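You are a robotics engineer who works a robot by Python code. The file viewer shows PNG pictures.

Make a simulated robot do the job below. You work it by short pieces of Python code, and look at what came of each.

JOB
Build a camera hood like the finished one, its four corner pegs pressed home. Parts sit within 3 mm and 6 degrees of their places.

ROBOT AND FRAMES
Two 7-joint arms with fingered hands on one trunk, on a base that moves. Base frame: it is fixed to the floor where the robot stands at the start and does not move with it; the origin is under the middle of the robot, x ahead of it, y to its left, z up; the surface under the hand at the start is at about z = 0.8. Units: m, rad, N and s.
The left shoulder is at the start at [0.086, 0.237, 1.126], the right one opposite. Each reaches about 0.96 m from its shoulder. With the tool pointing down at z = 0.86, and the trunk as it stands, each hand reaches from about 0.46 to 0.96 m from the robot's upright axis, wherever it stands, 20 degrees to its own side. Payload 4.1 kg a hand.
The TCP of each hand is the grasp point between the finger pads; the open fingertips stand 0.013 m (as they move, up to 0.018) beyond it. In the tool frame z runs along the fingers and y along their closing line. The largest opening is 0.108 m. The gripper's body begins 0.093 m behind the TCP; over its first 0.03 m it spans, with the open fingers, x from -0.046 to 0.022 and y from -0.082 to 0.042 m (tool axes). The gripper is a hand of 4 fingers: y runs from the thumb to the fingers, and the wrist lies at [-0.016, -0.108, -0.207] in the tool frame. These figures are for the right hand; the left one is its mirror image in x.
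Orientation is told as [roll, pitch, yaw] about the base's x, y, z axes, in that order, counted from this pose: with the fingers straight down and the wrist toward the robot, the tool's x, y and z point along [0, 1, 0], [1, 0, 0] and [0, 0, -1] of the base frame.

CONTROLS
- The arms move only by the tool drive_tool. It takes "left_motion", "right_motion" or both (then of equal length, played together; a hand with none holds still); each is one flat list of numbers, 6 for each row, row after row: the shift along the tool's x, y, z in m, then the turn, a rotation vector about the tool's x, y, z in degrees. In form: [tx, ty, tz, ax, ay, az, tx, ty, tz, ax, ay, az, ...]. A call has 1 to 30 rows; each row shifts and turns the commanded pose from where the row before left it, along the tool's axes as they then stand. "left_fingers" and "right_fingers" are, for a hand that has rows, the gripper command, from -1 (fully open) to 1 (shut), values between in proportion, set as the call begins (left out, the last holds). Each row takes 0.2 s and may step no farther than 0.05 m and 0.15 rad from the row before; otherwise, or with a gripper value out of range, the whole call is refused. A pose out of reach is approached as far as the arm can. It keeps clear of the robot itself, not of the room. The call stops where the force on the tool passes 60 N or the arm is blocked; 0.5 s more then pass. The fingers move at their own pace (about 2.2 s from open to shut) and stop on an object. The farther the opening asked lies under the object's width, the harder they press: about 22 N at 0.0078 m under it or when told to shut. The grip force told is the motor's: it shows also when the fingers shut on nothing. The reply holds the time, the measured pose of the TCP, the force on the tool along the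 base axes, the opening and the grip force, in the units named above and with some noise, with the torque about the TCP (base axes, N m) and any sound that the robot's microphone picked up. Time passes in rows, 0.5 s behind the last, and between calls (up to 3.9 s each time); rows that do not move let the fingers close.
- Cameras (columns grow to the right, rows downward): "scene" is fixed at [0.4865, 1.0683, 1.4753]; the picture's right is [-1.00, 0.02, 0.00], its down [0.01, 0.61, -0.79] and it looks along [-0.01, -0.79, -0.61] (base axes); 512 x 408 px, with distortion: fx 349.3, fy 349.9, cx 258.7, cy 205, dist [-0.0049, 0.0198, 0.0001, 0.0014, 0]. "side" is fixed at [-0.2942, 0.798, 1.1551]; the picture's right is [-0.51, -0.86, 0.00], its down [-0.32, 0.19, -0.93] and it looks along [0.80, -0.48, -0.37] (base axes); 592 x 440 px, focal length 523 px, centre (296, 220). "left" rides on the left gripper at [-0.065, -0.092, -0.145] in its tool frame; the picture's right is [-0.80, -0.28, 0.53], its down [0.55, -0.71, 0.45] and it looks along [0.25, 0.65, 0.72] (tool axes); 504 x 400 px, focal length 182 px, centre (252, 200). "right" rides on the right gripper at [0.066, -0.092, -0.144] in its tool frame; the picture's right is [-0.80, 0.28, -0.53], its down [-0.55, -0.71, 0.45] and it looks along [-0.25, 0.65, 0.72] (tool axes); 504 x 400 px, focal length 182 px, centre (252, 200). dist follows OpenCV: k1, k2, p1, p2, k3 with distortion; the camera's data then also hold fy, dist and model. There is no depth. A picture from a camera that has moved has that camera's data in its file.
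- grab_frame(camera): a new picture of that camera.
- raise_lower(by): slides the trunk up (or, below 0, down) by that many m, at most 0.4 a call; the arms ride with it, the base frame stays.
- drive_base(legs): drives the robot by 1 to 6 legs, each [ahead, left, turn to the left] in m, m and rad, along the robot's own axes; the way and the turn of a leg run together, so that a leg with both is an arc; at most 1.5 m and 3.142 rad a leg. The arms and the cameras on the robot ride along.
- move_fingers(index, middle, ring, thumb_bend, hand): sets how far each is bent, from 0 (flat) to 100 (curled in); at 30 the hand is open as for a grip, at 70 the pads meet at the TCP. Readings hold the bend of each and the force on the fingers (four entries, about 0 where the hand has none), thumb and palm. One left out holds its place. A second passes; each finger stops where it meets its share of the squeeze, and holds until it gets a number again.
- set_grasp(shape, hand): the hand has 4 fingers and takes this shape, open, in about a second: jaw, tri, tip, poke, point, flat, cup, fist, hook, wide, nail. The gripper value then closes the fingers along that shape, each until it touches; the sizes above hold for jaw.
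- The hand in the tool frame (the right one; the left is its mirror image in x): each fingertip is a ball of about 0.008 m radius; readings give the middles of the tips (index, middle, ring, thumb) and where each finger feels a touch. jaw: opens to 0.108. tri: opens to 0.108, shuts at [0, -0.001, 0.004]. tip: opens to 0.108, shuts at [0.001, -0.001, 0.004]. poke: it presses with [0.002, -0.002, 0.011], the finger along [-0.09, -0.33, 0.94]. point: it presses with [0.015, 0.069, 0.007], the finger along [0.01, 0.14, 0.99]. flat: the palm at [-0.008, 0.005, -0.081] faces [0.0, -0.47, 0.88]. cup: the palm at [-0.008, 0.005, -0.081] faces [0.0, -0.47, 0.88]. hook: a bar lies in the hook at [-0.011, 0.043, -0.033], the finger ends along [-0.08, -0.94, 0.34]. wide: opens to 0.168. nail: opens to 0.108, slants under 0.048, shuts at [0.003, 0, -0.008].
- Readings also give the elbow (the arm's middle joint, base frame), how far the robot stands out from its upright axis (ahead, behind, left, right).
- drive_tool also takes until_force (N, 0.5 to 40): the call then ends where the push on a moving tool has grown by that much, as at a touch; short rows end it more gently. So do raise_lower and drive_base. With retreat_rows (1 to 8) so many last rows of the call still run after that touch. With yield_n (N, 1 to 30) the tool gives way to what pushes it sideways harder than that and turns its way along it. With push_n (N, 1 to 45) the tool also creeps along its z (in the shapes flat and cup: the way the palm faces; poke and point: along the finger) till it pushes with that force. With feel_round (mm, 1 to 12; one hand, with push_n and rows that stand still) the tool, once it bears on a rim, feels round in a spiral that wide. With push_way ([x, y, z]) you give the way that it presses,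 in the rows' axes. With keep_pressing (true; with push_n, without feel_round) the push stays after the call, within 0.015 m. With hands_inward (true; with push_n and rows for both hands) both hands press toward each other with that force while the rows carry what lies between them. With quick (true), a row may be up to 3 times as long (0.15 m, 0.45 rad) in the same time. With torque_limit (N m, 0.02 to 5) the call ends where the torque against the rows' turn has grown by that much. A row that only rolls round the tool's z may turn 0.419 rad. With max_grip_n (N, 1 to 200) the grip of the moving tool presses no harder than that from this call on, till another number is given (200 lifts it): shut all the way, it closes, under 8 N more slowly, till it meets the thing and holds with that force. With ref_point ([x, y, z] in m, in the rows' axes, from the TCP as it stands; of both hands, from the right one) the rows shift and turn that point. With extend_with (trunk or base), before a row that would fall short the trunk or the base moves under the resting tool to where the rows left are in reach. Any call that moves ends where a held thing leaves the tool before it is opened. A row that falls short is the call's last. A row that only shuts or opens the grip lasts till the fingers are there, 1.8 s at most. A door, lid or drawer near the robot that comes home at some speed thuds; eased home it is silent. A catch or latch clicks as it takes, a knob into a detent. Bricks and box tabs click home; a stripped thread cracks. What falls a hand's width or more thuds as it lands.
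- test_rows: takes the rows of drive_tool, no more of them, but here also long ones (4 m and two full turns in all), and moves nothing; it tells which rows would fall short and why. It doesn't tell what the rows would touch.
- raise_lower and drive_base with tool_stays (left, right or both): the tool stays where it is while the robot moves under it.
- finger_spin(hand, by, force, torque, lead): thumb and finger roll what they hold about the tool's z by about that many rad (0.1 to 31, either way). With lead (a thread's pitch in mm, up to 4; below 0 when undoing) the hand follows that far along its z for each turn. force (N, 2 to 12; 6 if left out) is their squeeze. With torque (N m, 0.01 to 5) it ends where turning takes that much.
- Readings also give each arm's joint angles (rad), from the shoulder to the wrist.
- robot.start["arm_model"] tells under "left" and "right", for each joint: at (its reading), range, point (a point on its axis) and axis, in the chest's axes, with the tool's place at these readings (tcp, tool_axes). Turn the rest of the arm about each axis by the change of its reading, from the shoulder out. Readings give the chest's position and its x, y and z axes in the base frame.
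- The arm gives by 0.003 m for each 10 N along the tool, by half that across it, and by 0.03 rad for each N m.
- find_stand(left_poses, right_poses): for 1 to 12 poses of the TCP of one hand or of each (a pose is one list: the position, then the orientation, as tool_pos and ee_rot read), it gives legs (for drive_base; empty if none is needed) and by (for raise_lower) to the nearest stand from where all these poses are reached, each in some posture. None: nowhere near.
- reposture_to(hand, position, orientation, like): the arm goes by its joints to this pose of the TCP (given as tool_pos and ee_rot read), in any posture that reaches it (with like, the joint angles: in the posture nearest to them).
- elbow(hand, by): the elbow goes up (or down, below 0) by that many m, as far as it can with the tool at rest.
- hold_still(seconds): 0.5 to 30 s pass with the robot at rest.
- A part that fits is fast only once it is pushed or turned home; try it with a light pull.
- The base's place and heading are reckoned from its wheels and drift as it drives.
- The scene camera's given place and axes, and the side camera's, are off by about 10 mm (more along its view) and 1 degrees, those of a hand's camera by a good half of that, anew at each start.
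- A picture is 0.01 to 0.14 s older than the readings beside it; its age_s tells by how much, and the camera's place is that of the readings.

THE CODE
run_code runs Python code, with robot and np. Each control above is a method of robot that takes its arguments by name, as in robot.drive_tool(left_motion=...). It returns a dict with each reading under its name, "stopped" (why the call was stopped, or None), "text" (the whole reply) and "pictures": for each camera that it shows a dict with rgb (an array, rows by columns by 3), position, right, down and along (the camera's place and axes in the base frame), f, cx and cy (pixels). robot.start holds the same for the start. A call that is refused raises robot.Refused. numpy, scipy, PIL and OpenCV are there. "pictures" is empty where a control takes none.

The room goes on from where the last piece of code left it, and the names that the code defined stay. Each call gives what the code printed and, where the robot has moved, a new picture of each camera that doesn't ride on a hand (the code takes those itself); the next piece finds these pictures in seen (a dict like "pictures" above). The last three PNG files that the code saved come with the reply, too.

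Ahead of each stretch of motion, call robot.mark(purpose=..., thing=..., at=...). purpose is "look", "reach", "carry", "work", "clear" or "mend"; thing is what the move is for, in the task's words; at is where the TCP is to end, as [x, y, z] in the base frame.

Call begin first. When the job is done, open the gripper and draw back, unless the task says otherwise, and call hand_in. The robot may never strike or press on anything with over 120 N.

Request:
begin()

```text
The code runs in /workdir/runs/start0.
t: 0.0
left_tool_pos: [0.579, 0.3447, 1.0682]
left_ee_rot: [0.0, 0.002, -0.001]
left_wrist_force: [-0.3, 0.1, 0.3]
left_ft_torque: [0.01, -0.01, 0.02]
left_opening: 0.1078
left_finger_force: 0.0
left_shape: jaw
left_bend: [30.0, 30.0, 30.0, 30.0]
left_finger forces: [0.0, 0.0, 0.1, 0.1, 0.0, 0.0]
left_fingertips: [[-0.0084, 0.0604, 0.0043], [0.0102, 0.0603, 0.0037], [0.0286, 0.0625, 0.0006], [0.007, -0.0612, 0.002]]
left_joint angles: [0.852, 1.344, -0.358, 2.248, 1.243, -1.614, 0.972]
left_elbow: [0.2587, 0.5808, 1.1141]
right_tool_pos: [0.6001, -0.137, 1.0314]
right_ee_rot: [0.0, 0.003, 0.001]
right_wrist_force: [-0.5, -0.6, -0.2]
right_ft_torque: [-0.01, 0.01, 0.0]
right_opening: 0.1077
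right_finger_force: 0.1
right_shape: jaw
right_bend: [30.0, 30.0, 30.0, 30.0]
right_finger forces: [0.0, 0.0, 0.0, 0.0, 0.0, 0.1]
right_fingertips: [[0.0089, 0.0606, 0.0036], [-0.0103, 0.0627, 0.0034], [-0.0279, 0.0623, 0.0001], [-0.0064, -0.0604, 0.0022]]
right_joint angles: [1.274, 0.934, -0.696, 1.908, -2.075, 1.737, -2.103]
right_elbow: [0.4037, -0.4547, 1.1254]
trunk travel left (down, up): [-0.625, 0.315]
robot x, y, heading: [0.0014, 0.0012, 0.002]
stands out: [0.682, 0.289, 0.66, 0.535]
chest position: [0.0044, 0.0006, 1.1181]
chest axes: [[1.0, 0.0, -0.004], [0.0, 1.0, -0.0007], [0.004, 0.0007, 1.0]]
at 0 s; pictures: scene, side
```

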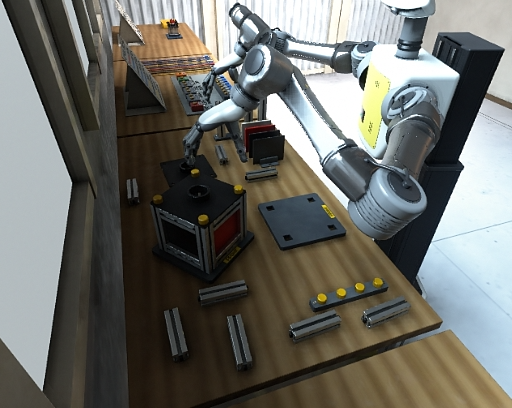

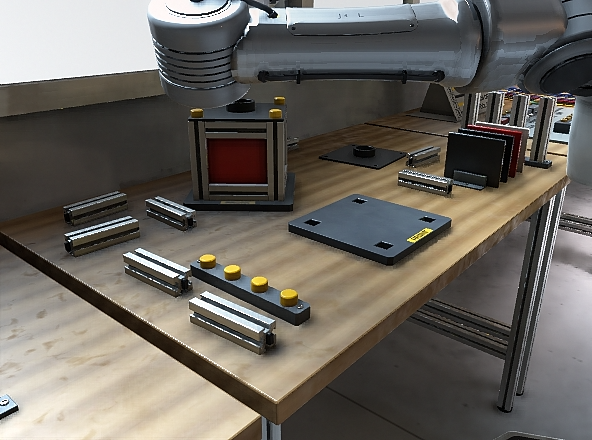

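```python
from PIL import Image
import cv2, json
print(robot.start.keys())
for k,v in robot.start.items():
    if k not in('pictures','text'): print(k, v)
P={}
for c in ['scene','side','left','right']:
    r=robot.grab_frame(camera=c)
    p=r['pictures'][c]; P[c]=p
    print(c,{k:v for k,v in p.items() if k!='rgb'})
def save(p,name,box=None,s=2):
    im=Image.fromarray(p['rgb'] if isinstance(p,dict) else p)
    if box: im=im.crop(box)
    im=im.resize((int(im.width*s),int(im.height*s)),Image.BICUBIC); im.save(name)
save(P['scene'],'a.png',(100,90,460,400),4)
save(P['left'],'b.png',None,2.5)
save(P['right'],'c.png',None,2.5)
```

```text
dict_keys(['stopped', 'text', 't', 'left_tool_pos', 'left_ee_rot', 'left_wrist_force', 'left_ft_torque', 'left_opening', 'left_finger_force', 'left_shape', 'left_bend', 'left_finger forces', 'left_fingertips', 'left_joint angles', 'left_elbow', 'right_tool_pos', 'right_ee_rot', 'right_wrist_force', 'right_ft_torque', 'right_opening', 'right_finger_force', 'right_shape', 'right_bend', 'right_finger forces', 'right_fingertips', 'right_joint angles', 'right_elbow', 'trunk travel left (down, up)', 'robot x, y, heading', 'stands out', 'chest position', 'chest axes', 'pictures', 'arm_model'])
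stopped None
t 0.0
left_tool_pos [0.579, 0.3447, 1.0682]
left_ee_rot [0.0, 0.002, -0.001]
left_wrist_force [-0.3, 0.1, 0.3]
left_ft_torque [0.01, -0.01, 0.02]
left_opening 0.1078
left_finger_force 0.0
left_shape jaw
left_bend [30.0, 30.0, 30.0, 30.0]
left_finger forces [0.0, 0.0, 0.1, 0.1, 0.0, 0.0]
left_fingertips [[-0.0084, 0.0604, 0.0043], [0.0102, 0.0603, 0.0037], [0.0286, 0.0625, 0.0006], [0.007, -0.0612, 0.002]]
left_joint angles [0.852, 1.344, -0.358, 2.248, 1.243, -1.614, 0.972]
left_elbow [0.2587, 0.5808, 1.1141]
right_tool_pos [0.6001, -0.137, 1.0314]
right_ee_rot [0.0, 0.003, 0.001]
right_wrist_force [-0.5, -0.6, -0.2]
right_ft_torque [-0.01, 0.01, 0.0]
right_opening 0.1077
right_finger_force 0.1
right_shape jaw
right_bend [30.0, 30.0, 30.0, 30.0]
right_finger forces [0.0, 0.0, 0.0, 0.0, 0.0, 0.1]
right_fingertips [[0.0089, 0.0606, 0.0036], [-0.0103, 0.0627, 0.0034], [-0.0279, 0.0623, 0.0001], [-0.0064, -0.0604, 0.0022]]
right_joint angles [1.274, 0.934, -0.696, 1.908, -2.075, 1.737, -2.103]
right_elbow [0.4037, -0.4547, 1.1254]
trunk travel left (down, up) [-0.625, 0.315]
robot x, y, heading [0.0014, 0.0012, 0.002]
stands out [0.682, 0.289, 0.66, 0.535]
chest position [0.0044, 0.0006, 1.1181]
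chest axes [[1.0, 0.0, -0.004], [0.0, 1.0, -0.0007], [0.004, 0.0007, 1.0]]
arm_model {'left': {'at': [0.85085, 1.34338, -0.35727, 2.24711, 1.24337, -1.61426, 0.97267], 'range': [[-1.15192, 2.96706], [-0.40143, 2.56563], [-2.56563, 2.56563], [0.03491, 2.51327], [-2.86234, 2.86234], [-2.00713, 2.00713], [-3.00197, 3.00197]], 'point': [[0.0655, 0.1648, 0.0007], [0.0819, 0.2362, 0.0079], [0.1254, 0.3423, 0.0011], [0.2534, 0.5798, -0.0012], [0.3238, 0.509, 0.0456], [0.461, 0.3603, 0.1626], [0.4944, 0.3603, 0.1189]], 'axis': [[0.0012, -0.9551, -0.2962], [0.6565, -0.2227, 0.7207], [-0.3786, -0.9236, 0.0594], [0.3817, -0.2143, -0.8991], [-0.4205, 0.826, -0.3754], [-0.6566, -0.5626, -0.5023], [-0.6072, -0.0006, 0.7945]], 'slides': [False, False, False, False, False, False, False], 'tcp': [0.5706, 0.3443, -0.0437], 'tool_axes': [[0.0001, 1.0, 0.0009], [1.0, -0.0001, 0.0068], [0.0068, 0.0009, -1.0]]}, 'right': {'at': [1.27479, 0.9334, -0.69691, 1.90817, -2.07572, 1.73625, -2.10242], 'range': [[-1.15192, 2.96706], [-0.40143, 2.56563], [-2.56563, 2.56563], [0.03491, 2.51327], [-2.86234, 2.86234], [-2.00713, 2.00713], [-3.00197, 3.00197]], 'point': [[0.0655, -0.1665, 0.0004], [0.0863, -0.2355, 0.0152], [0.1749, -0.3085, 0.0098], [0.4, -0.4573, 0.0112], [0.4604, -0.3793, 0.0605], [0.4825, -0.1555, 0.1241], [0.5159, -0.1554, 0.0804]], 'axis': [[-0.0012, -0.9556, 0.2948], [-0.288, -0.282, -0.9152], [0.7711, -0.6349, -0.047], [-0.2506, -0.3705, 0.8944], [0.2971, 0.8499, 0.4353], [-0.6852, 0.5073, -0.5227], [0.607, 0.001, -0.7947]], 'slides': [False, False, False, False, False, False, False], 'tcp': [0.592, -0.139, -0.0821], 'tool_axes': [[-0.0004, 1.0, 0.001], [1.0, 0.0004, 0.0065], [0.0065, 0.001, -1.0]]}}
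scene {'position': array([0.4865, 1.0683, 1.4753]), 'right': array([-0.9999,  0.0163,  0.    ]), 'down': array([ 0.01  ,  0.612 , -0.7908]), 'along': array([-0.0129, -0.7907, -0.6121]), 'f': 349.3, 'cx': 258.7, 'cy': 205.0, 'fy': 349.9, 'dist': array([-0.0049,  0.0198,  0.0001,  0.0014,  0.    ]), 'model': 'radial', 'age_s': 0.045}
side {'position': array([-0.2942,  0.798 ,  1.1551]), 'right': array([-0.5146, -0.8574,  0.    ]), 'down': array([-0.3196,  0.1918, -0.9279]), 'along': array([ 0.7956, -0.4776, -0.3728]), 'f': 523.2, 'cx': 296.0, 'cy': 220.0, 'age_s': 0.034}
left {'position': array([0.4869, 0.2803, 1.2144]), 'right': array([-0.2832, -0.7988, -0.5307]), 'down': array([-0.7066,  0.548 , -0.4478]), 'along': array([ 0.6486,  0.2482, -0.7196]), 'f': 182.2, 'cx': 252.0, 'cy': 200.0, 'age_s': 0.048}
right {'position': array([ 0.5091, -0.0697,  1.1774]), 'right': array([ 0.2843, -0.7975,  0.532 ]), 'down': array([-0.7061, -0.5496, -0.4464]), 'along': array([ 0.6485, -0.2487, -0.7195]), 'f': 182.2, 'cx': 252.0, 'cy': 200.0, 'age_s': 0.049}
at 0 s; pictures: a.png, b.png, c.png
```

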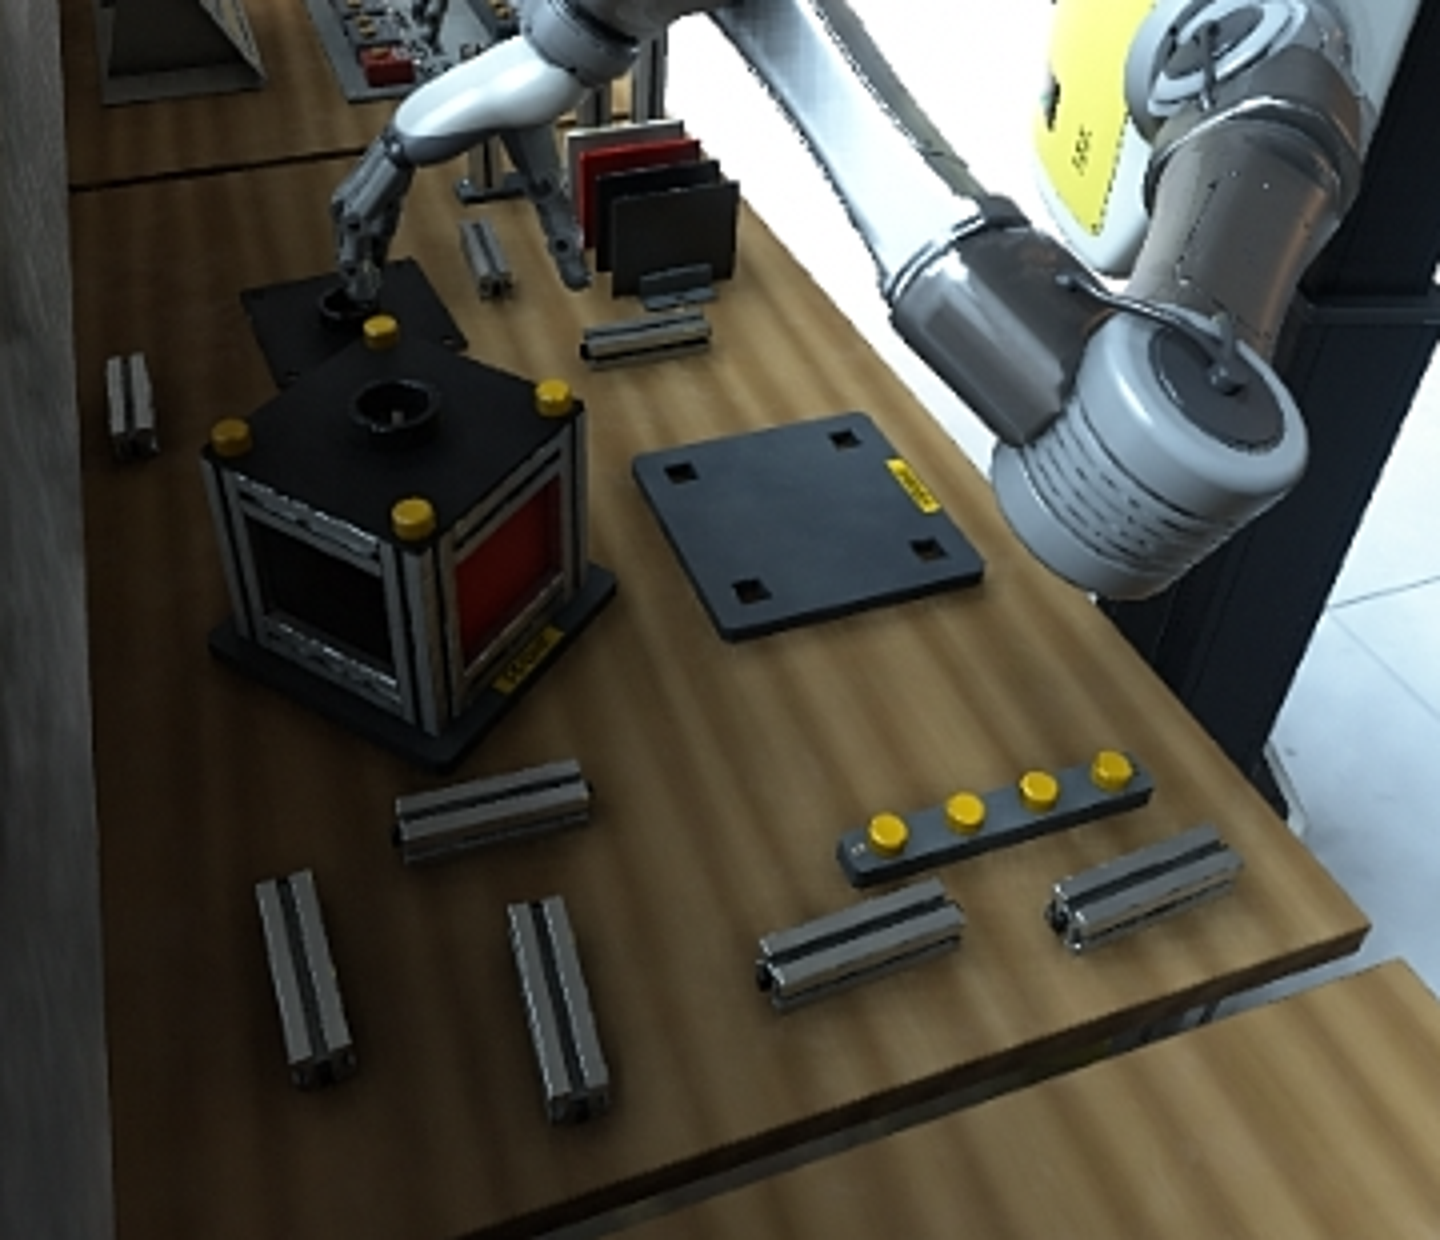

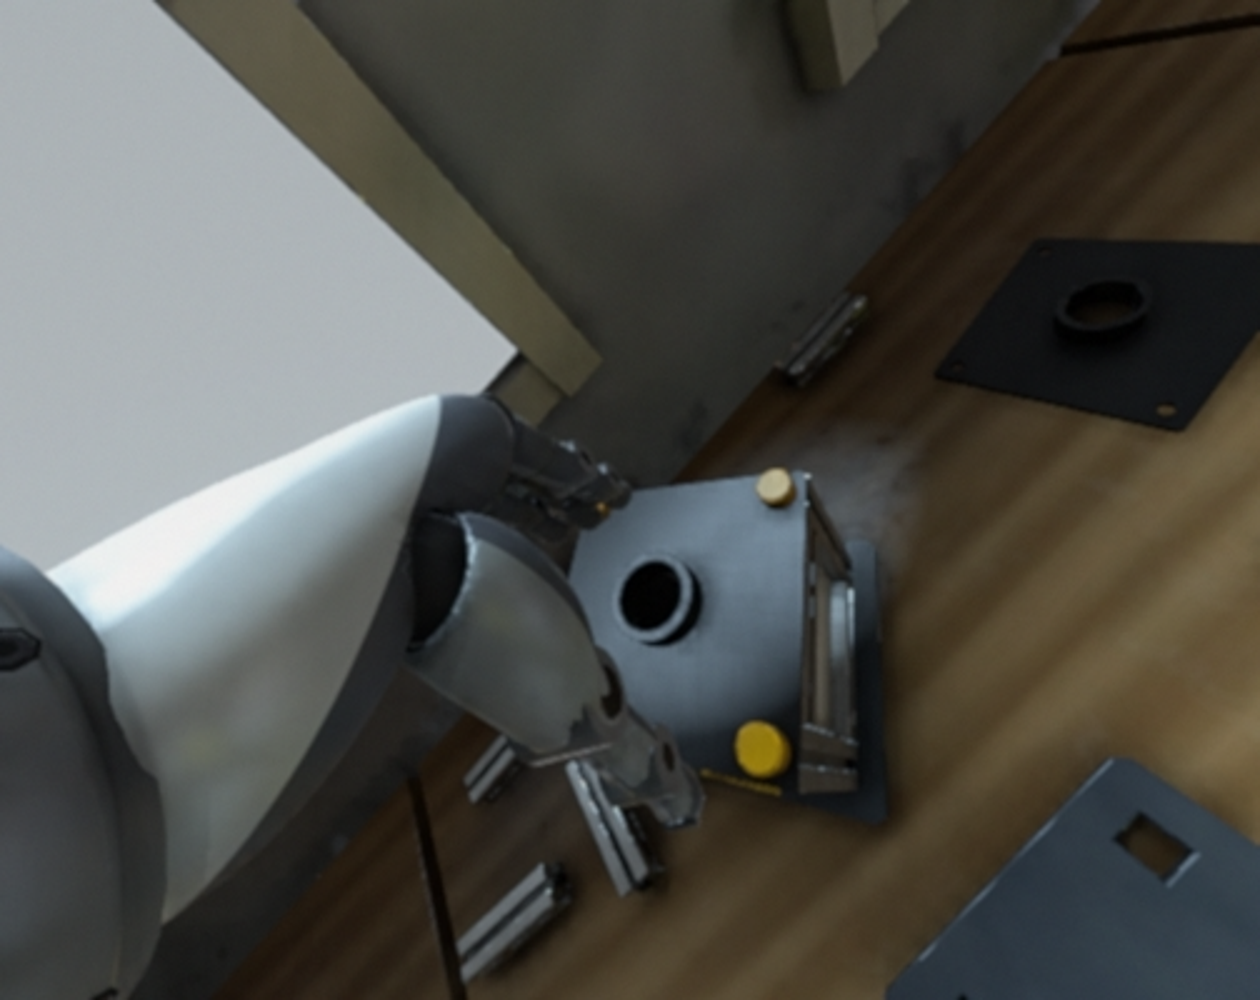

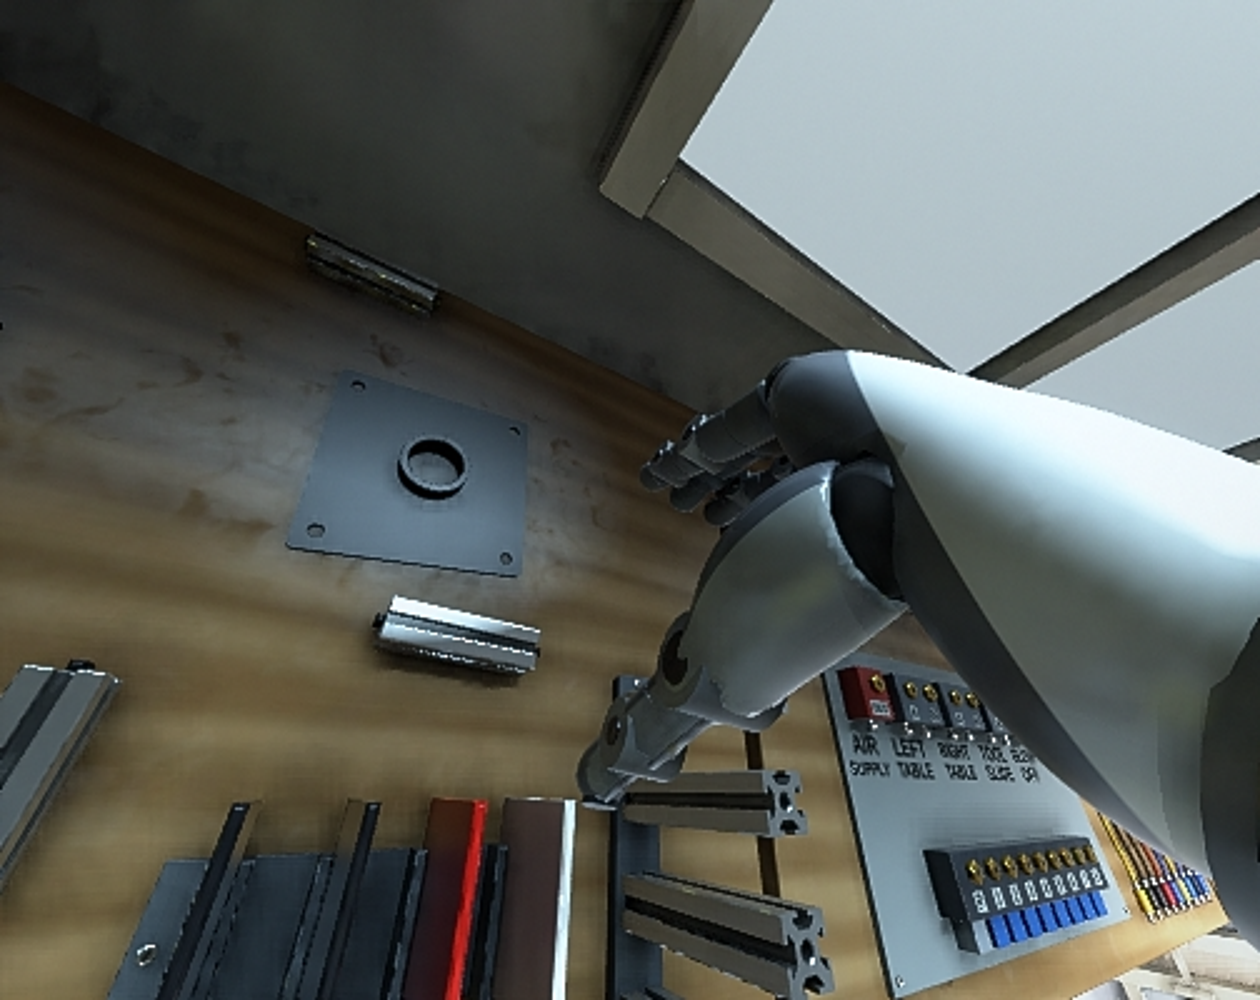

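```python
def avg(c,n=6):
    ims=[];
    for i in range(n):
        p=robot.grab_frame(camera=c)['pictures'][c]; ims.append(p['rgb'].astype(float))
    p=dict(p); p['rgb']=np.clip(np.mean(ims,0),0,255).astype(np.uint8); p['f64']=np.mean(ims,0); return p
for c in P: P[c]=avg(c,8)
P0=dict(P)
def gam(p,g=0.6):
    a=p['f64'] if 'f64' in p else p['rgb'].astype(float)
    return (255*(a/255)**g).astype(np.uint8)
save(gam(P['side']),'a.png',(170,80,330,230),8)
save(gam(P['side']),'b.png',(380,70,592,220),6)
save(gam(P['scene'],0.5),'c.png',(140,160,270,290),9)
print(robot.hold_still.__doc__)
```

```text
None
at 0 s; pictures: a.png, b.png, c.png
```

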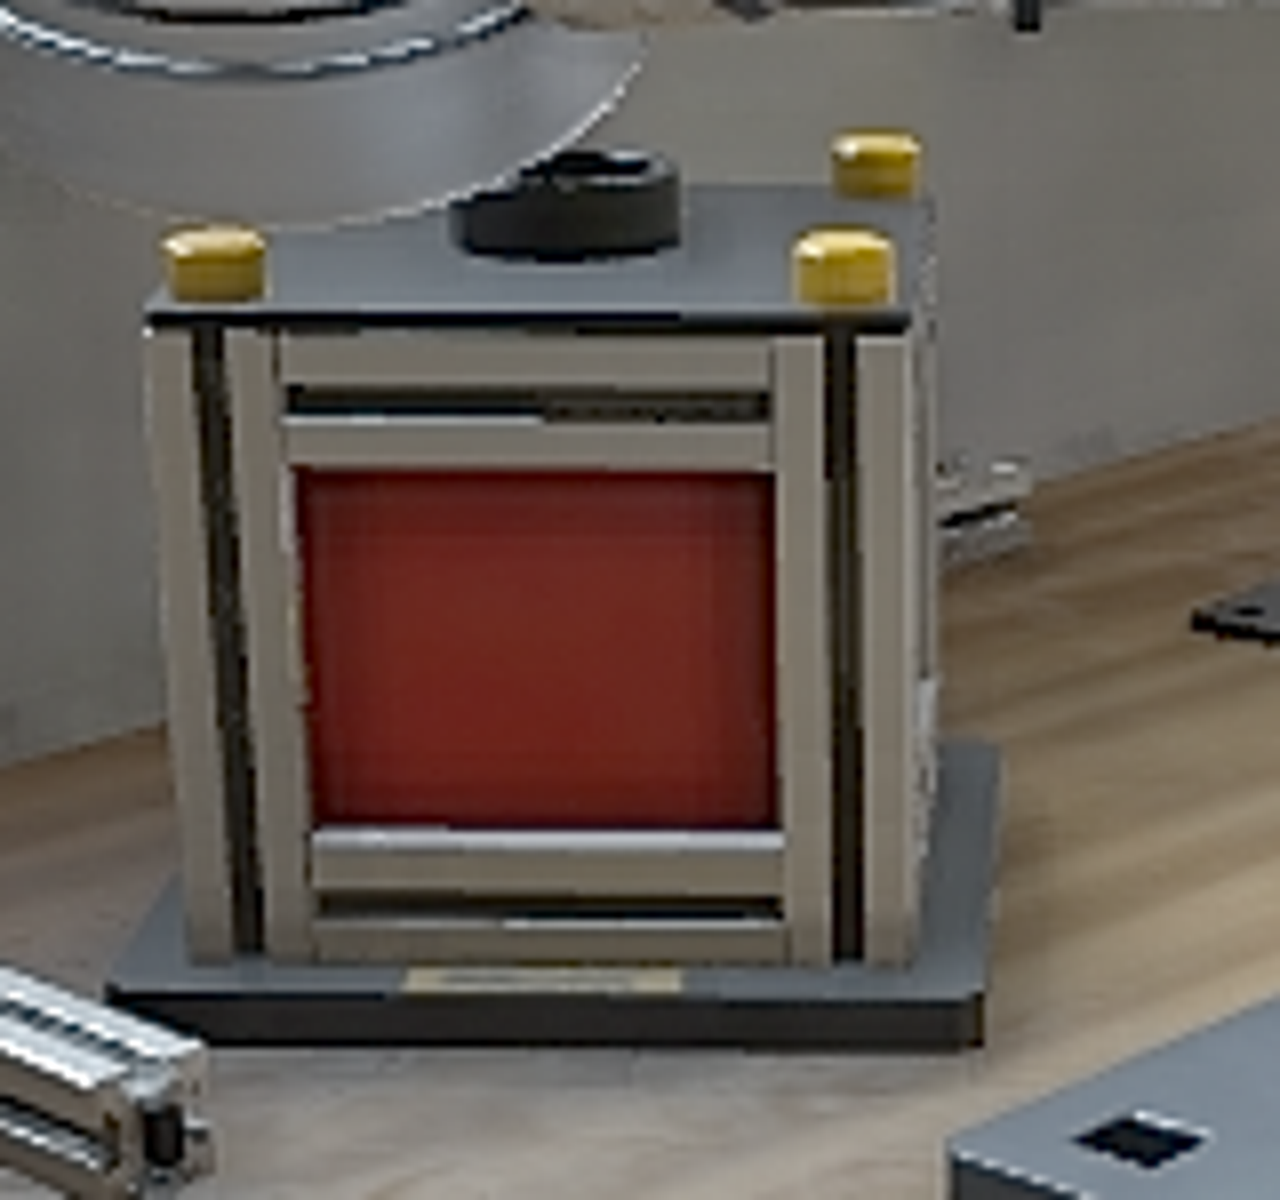

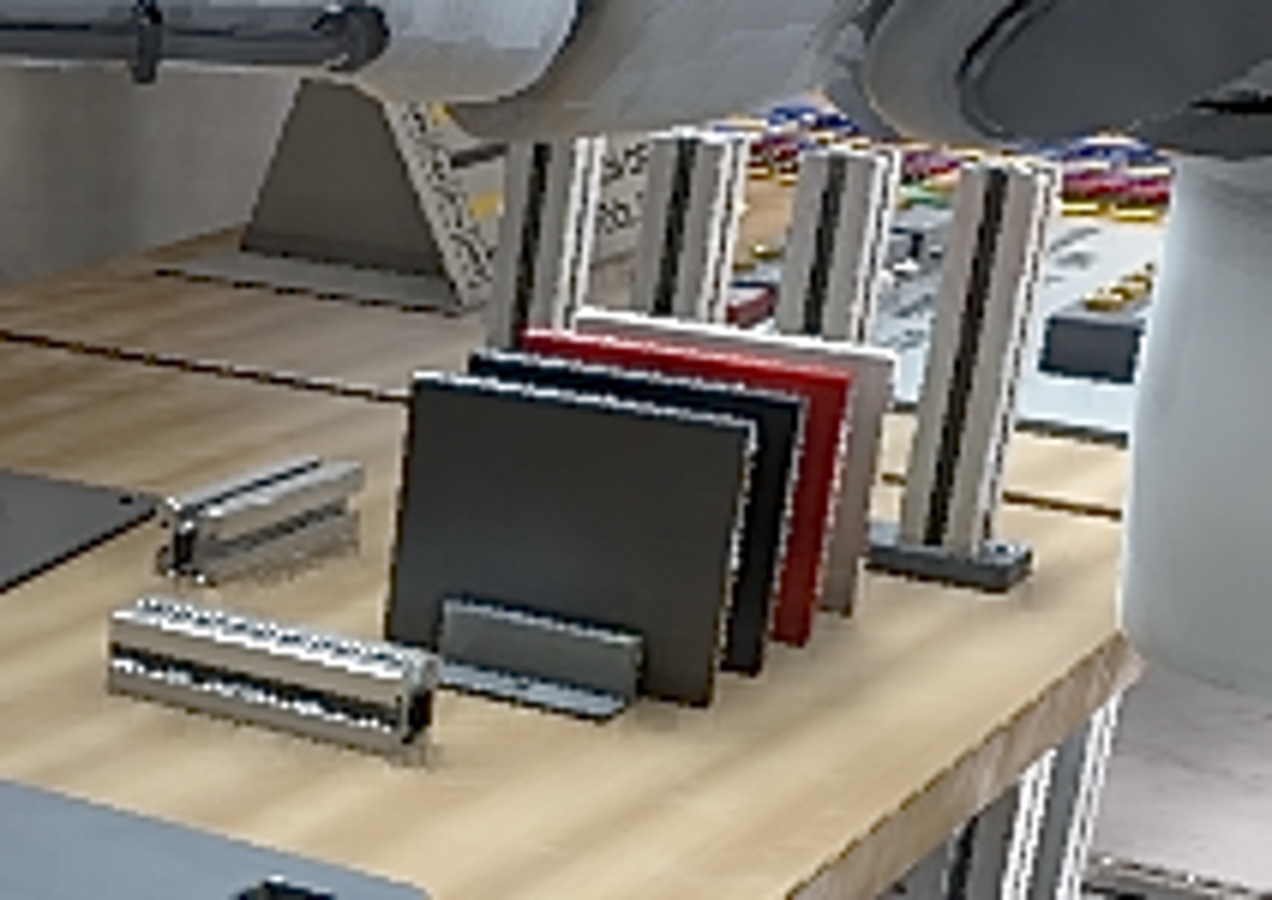

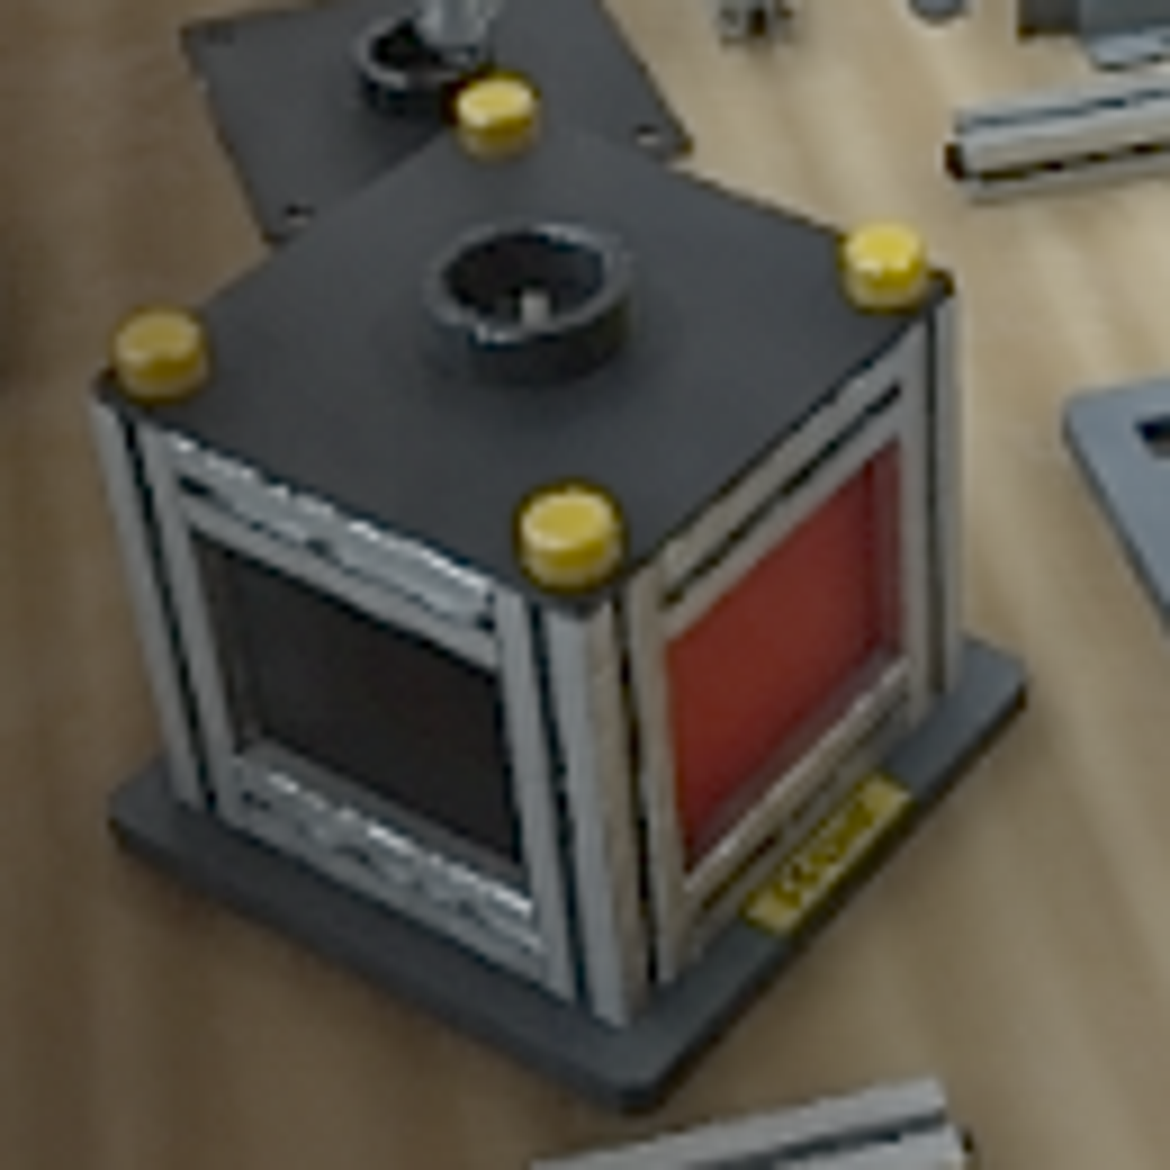

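```python
save(gam(P['left'],0.6),'a.png',(220,170,380,350),7)
save(gam(P['right'],0.7),'b.png',(0,220,350,400),4)
save(gam(P['side'],0.8),'c.png',(50,180,330,370),5)
```

```text
at 0 s; pictures: a.png, b.png, c.png
```

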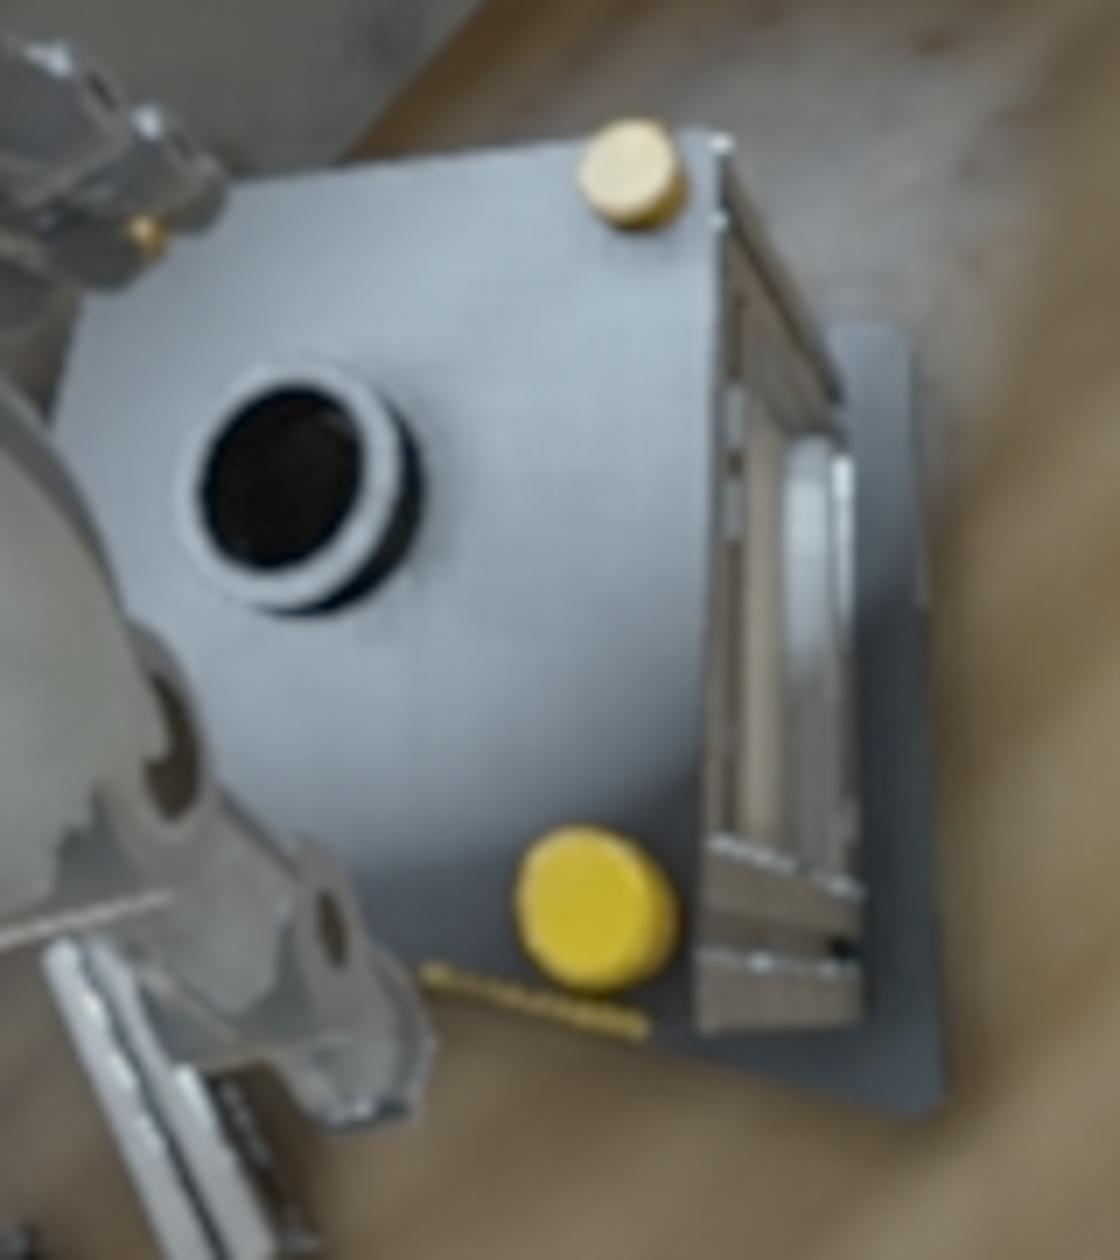

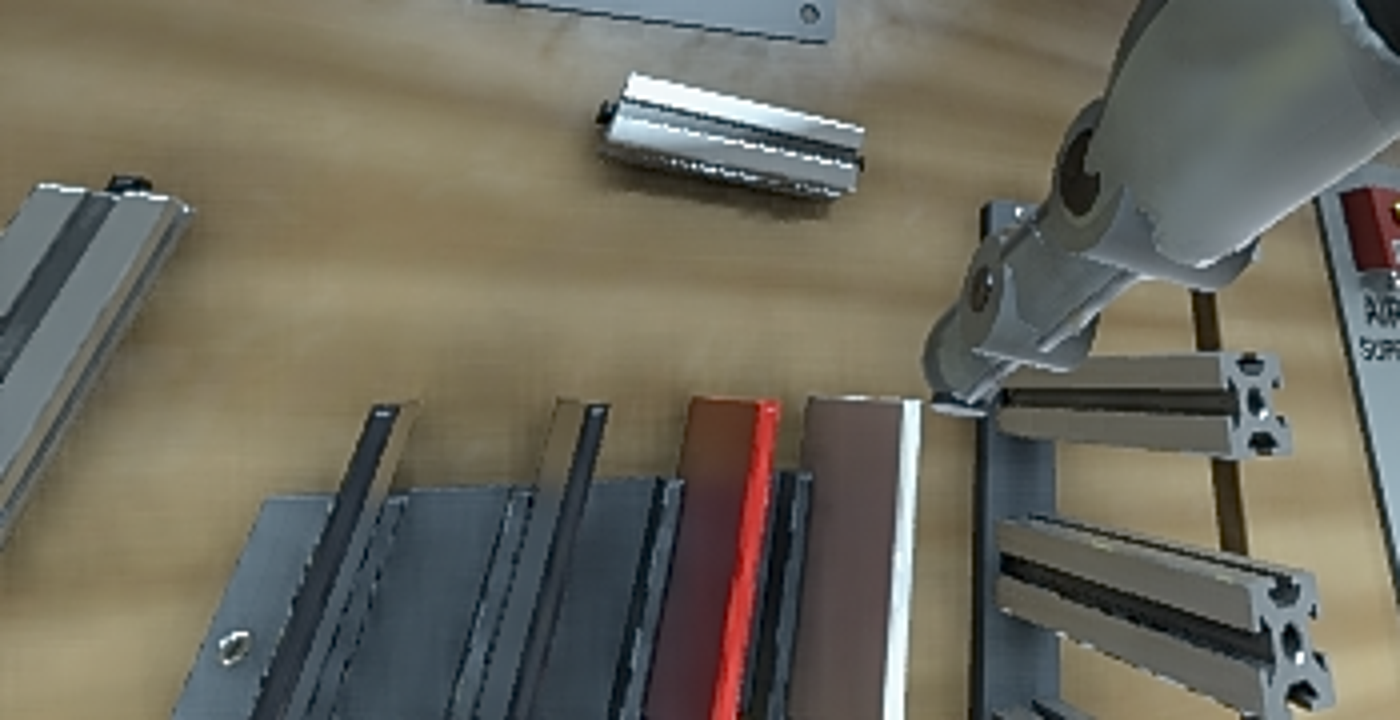

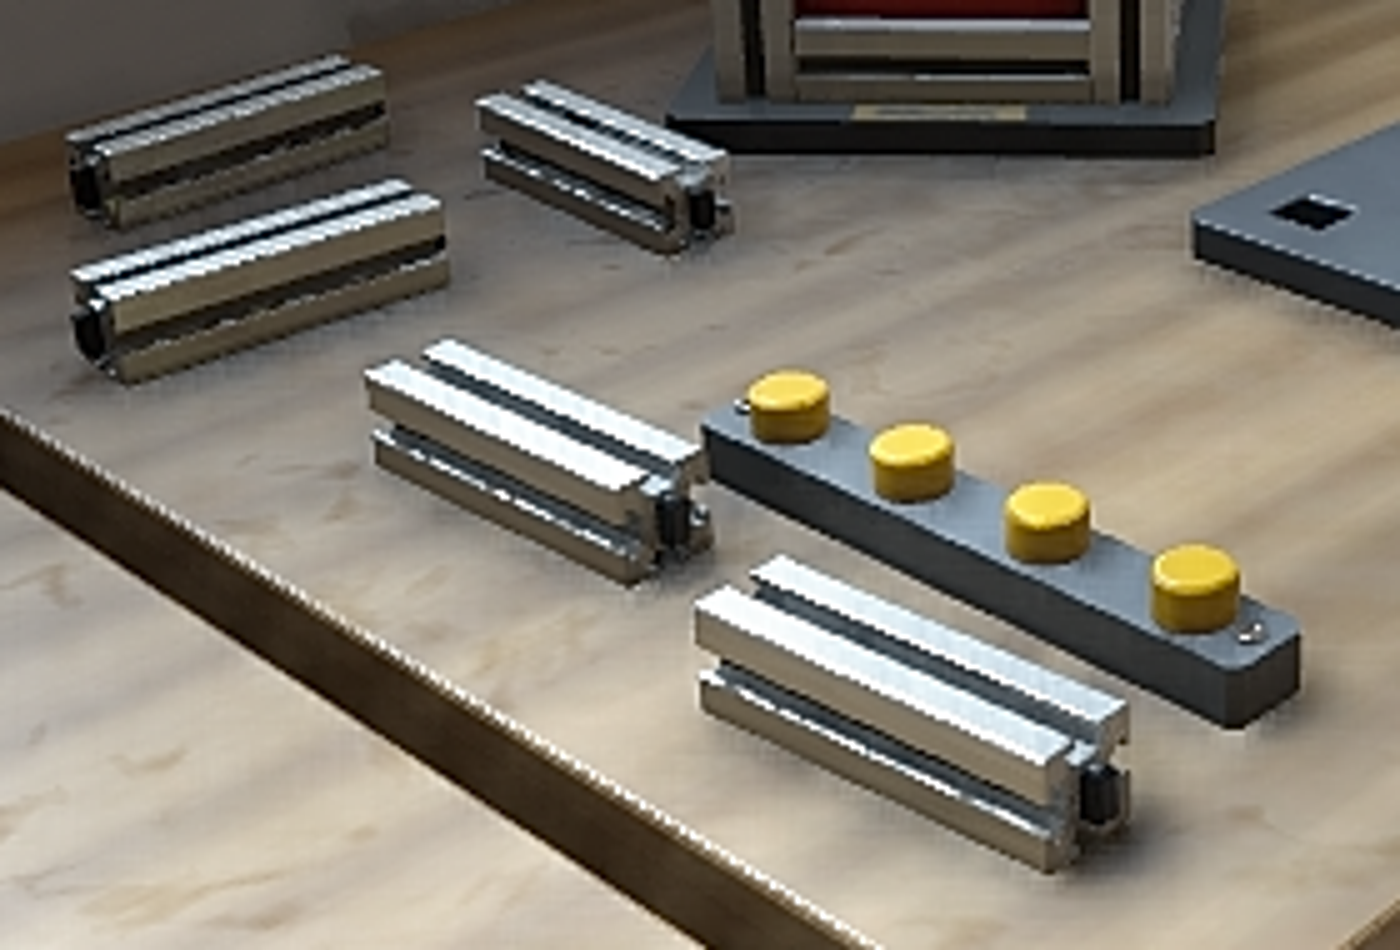

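```python
from scipy.spatial.transform import Rotation as Rot
from scipy.optimize import least_squares
from PIL import ImageDraw
def camR(p): return np.array([p['right'],p['down'],p['along']],float)
def proj(p,X):
    X=np.asarray(X,float); q=(X-p['position'])@camR(p).T
    x=q[...,0]/q[...,2]; y=q[...,1]/q[...,2]
    if 'dist' in p:
        k1,k2,p1,p2,k3=p['dist']; r2=x*x+y*y; d=1+k1*r2+k2*r2**2+k3*r2**3
        x,y=x*d+2*p1*x*y+p2*(r2+2*x*x), y*d+p1*(r2+2*y*y)+2*p2*x*y
    u=np.stack([p['f']*x+p['cx'],p.get('fy',p['f'])*y+p['cy']],-1)
    u[q[...,2]<=0]=-1e4
    return u
def ray(p,u,v):
    x=(u-p['cx'])/p['f']; y=(v-p['cy'])/p.get('fy',p['f'])
    if 'dist' in p:
        k1,k2,p1,p2,k3=p['dist']; x0,y0=x,y
        for _ in range(10):
            r2=x*x+y*y; d=1+k1*r2+k2*r2**2+k3*r2**3
            x,y=(x0-2*p1*x*y-p2*(r2+2*x*x))/d,(y0-p1*(r2+2*y*y)-2*p2*x*y)/d
    d=camR(p).T@np.array([x,y,1.]); return d/np.linalg.norm(d)
def onz(p,u,v,z):
    d=ray(p,u,v); return p['position']+d*(z-p['position'][2])/d[2]
def tri(obs):
    A=np.zeros((3,3));b=np.zeros(3)
    for p,u,v in obs:
        d=ray(p,u,v);M=np.eye(3)-np.outer(d,d);A+=M;b+=M@p['position']
    X=np.linalg.solve(A,b); return X,[np.round(proj(p,X[None])[0]-[u,v],1) for p,u,v in obs]
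OFF=0.5  # pixel coords: continuous, pixel i spans i..i+1
def ortho(p,z,xr,yr,res=0.0005,g=0.7,grid=0.05,name=None):
    # picture: up = +x, left = +y
    xs=np.arange(xr[1],xr[0],-res)-res/2; ys=np.arange(yr[1],yr[0],-res)-res/2
    X,Y=np.meshgrid(xs,ys,indexing='ij'); u=proj(p,np.stack([X,Y,np.full_like(X,z)],-1))-OFF
    im=cv2.remap(gam(p,g),u[...,0].astype(np.float32),u[...,1].astype(np.float32),cv2.INTER_CUBIC)
    im=Image.fromarray(im); d=ImageDraw.Draw(im)
    if grid:
        for x in np.arange(np.ceil(xr[0]/grid)*grid,xr[1],grid):
            r=(xr[1]-x)/res; d.text((2,r-11),'%.3f'%x,fill=(0,255,255))
            for y in np.arange(np.ceil(yr[0]/grid)*grid,yr[1],grid):
                c=(yr[1]-y)/res; d.line([c-3,r,c+3,r],fill=(0,255,255)); d.line([c,r-3,c,r+3],fill=(0,255,255))
        for y in np.arange(np.ceil(yr[0]/grid)*grid,yr[1],grid):
            d.text(((yr[1]-y)/res+2,2),'%.3f'%y,fill=(0,255,255))
    if name: im.save(name)
    return im
ortho(P['scene'],0.81,(0.1,0.9),(-0.45,0.85),0.0008,name='a.png')
ortho(P['side'],0.81,(0.1,0.9),(-0.45,0.85),0.0008,name='b.png')
ortho(P['right'],0.80,(0.3,0.9),(-0.45,0.25),0.0006,name='c.png')
```

```text
at 0 s; pictures: a.png, b.png, c.png
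```

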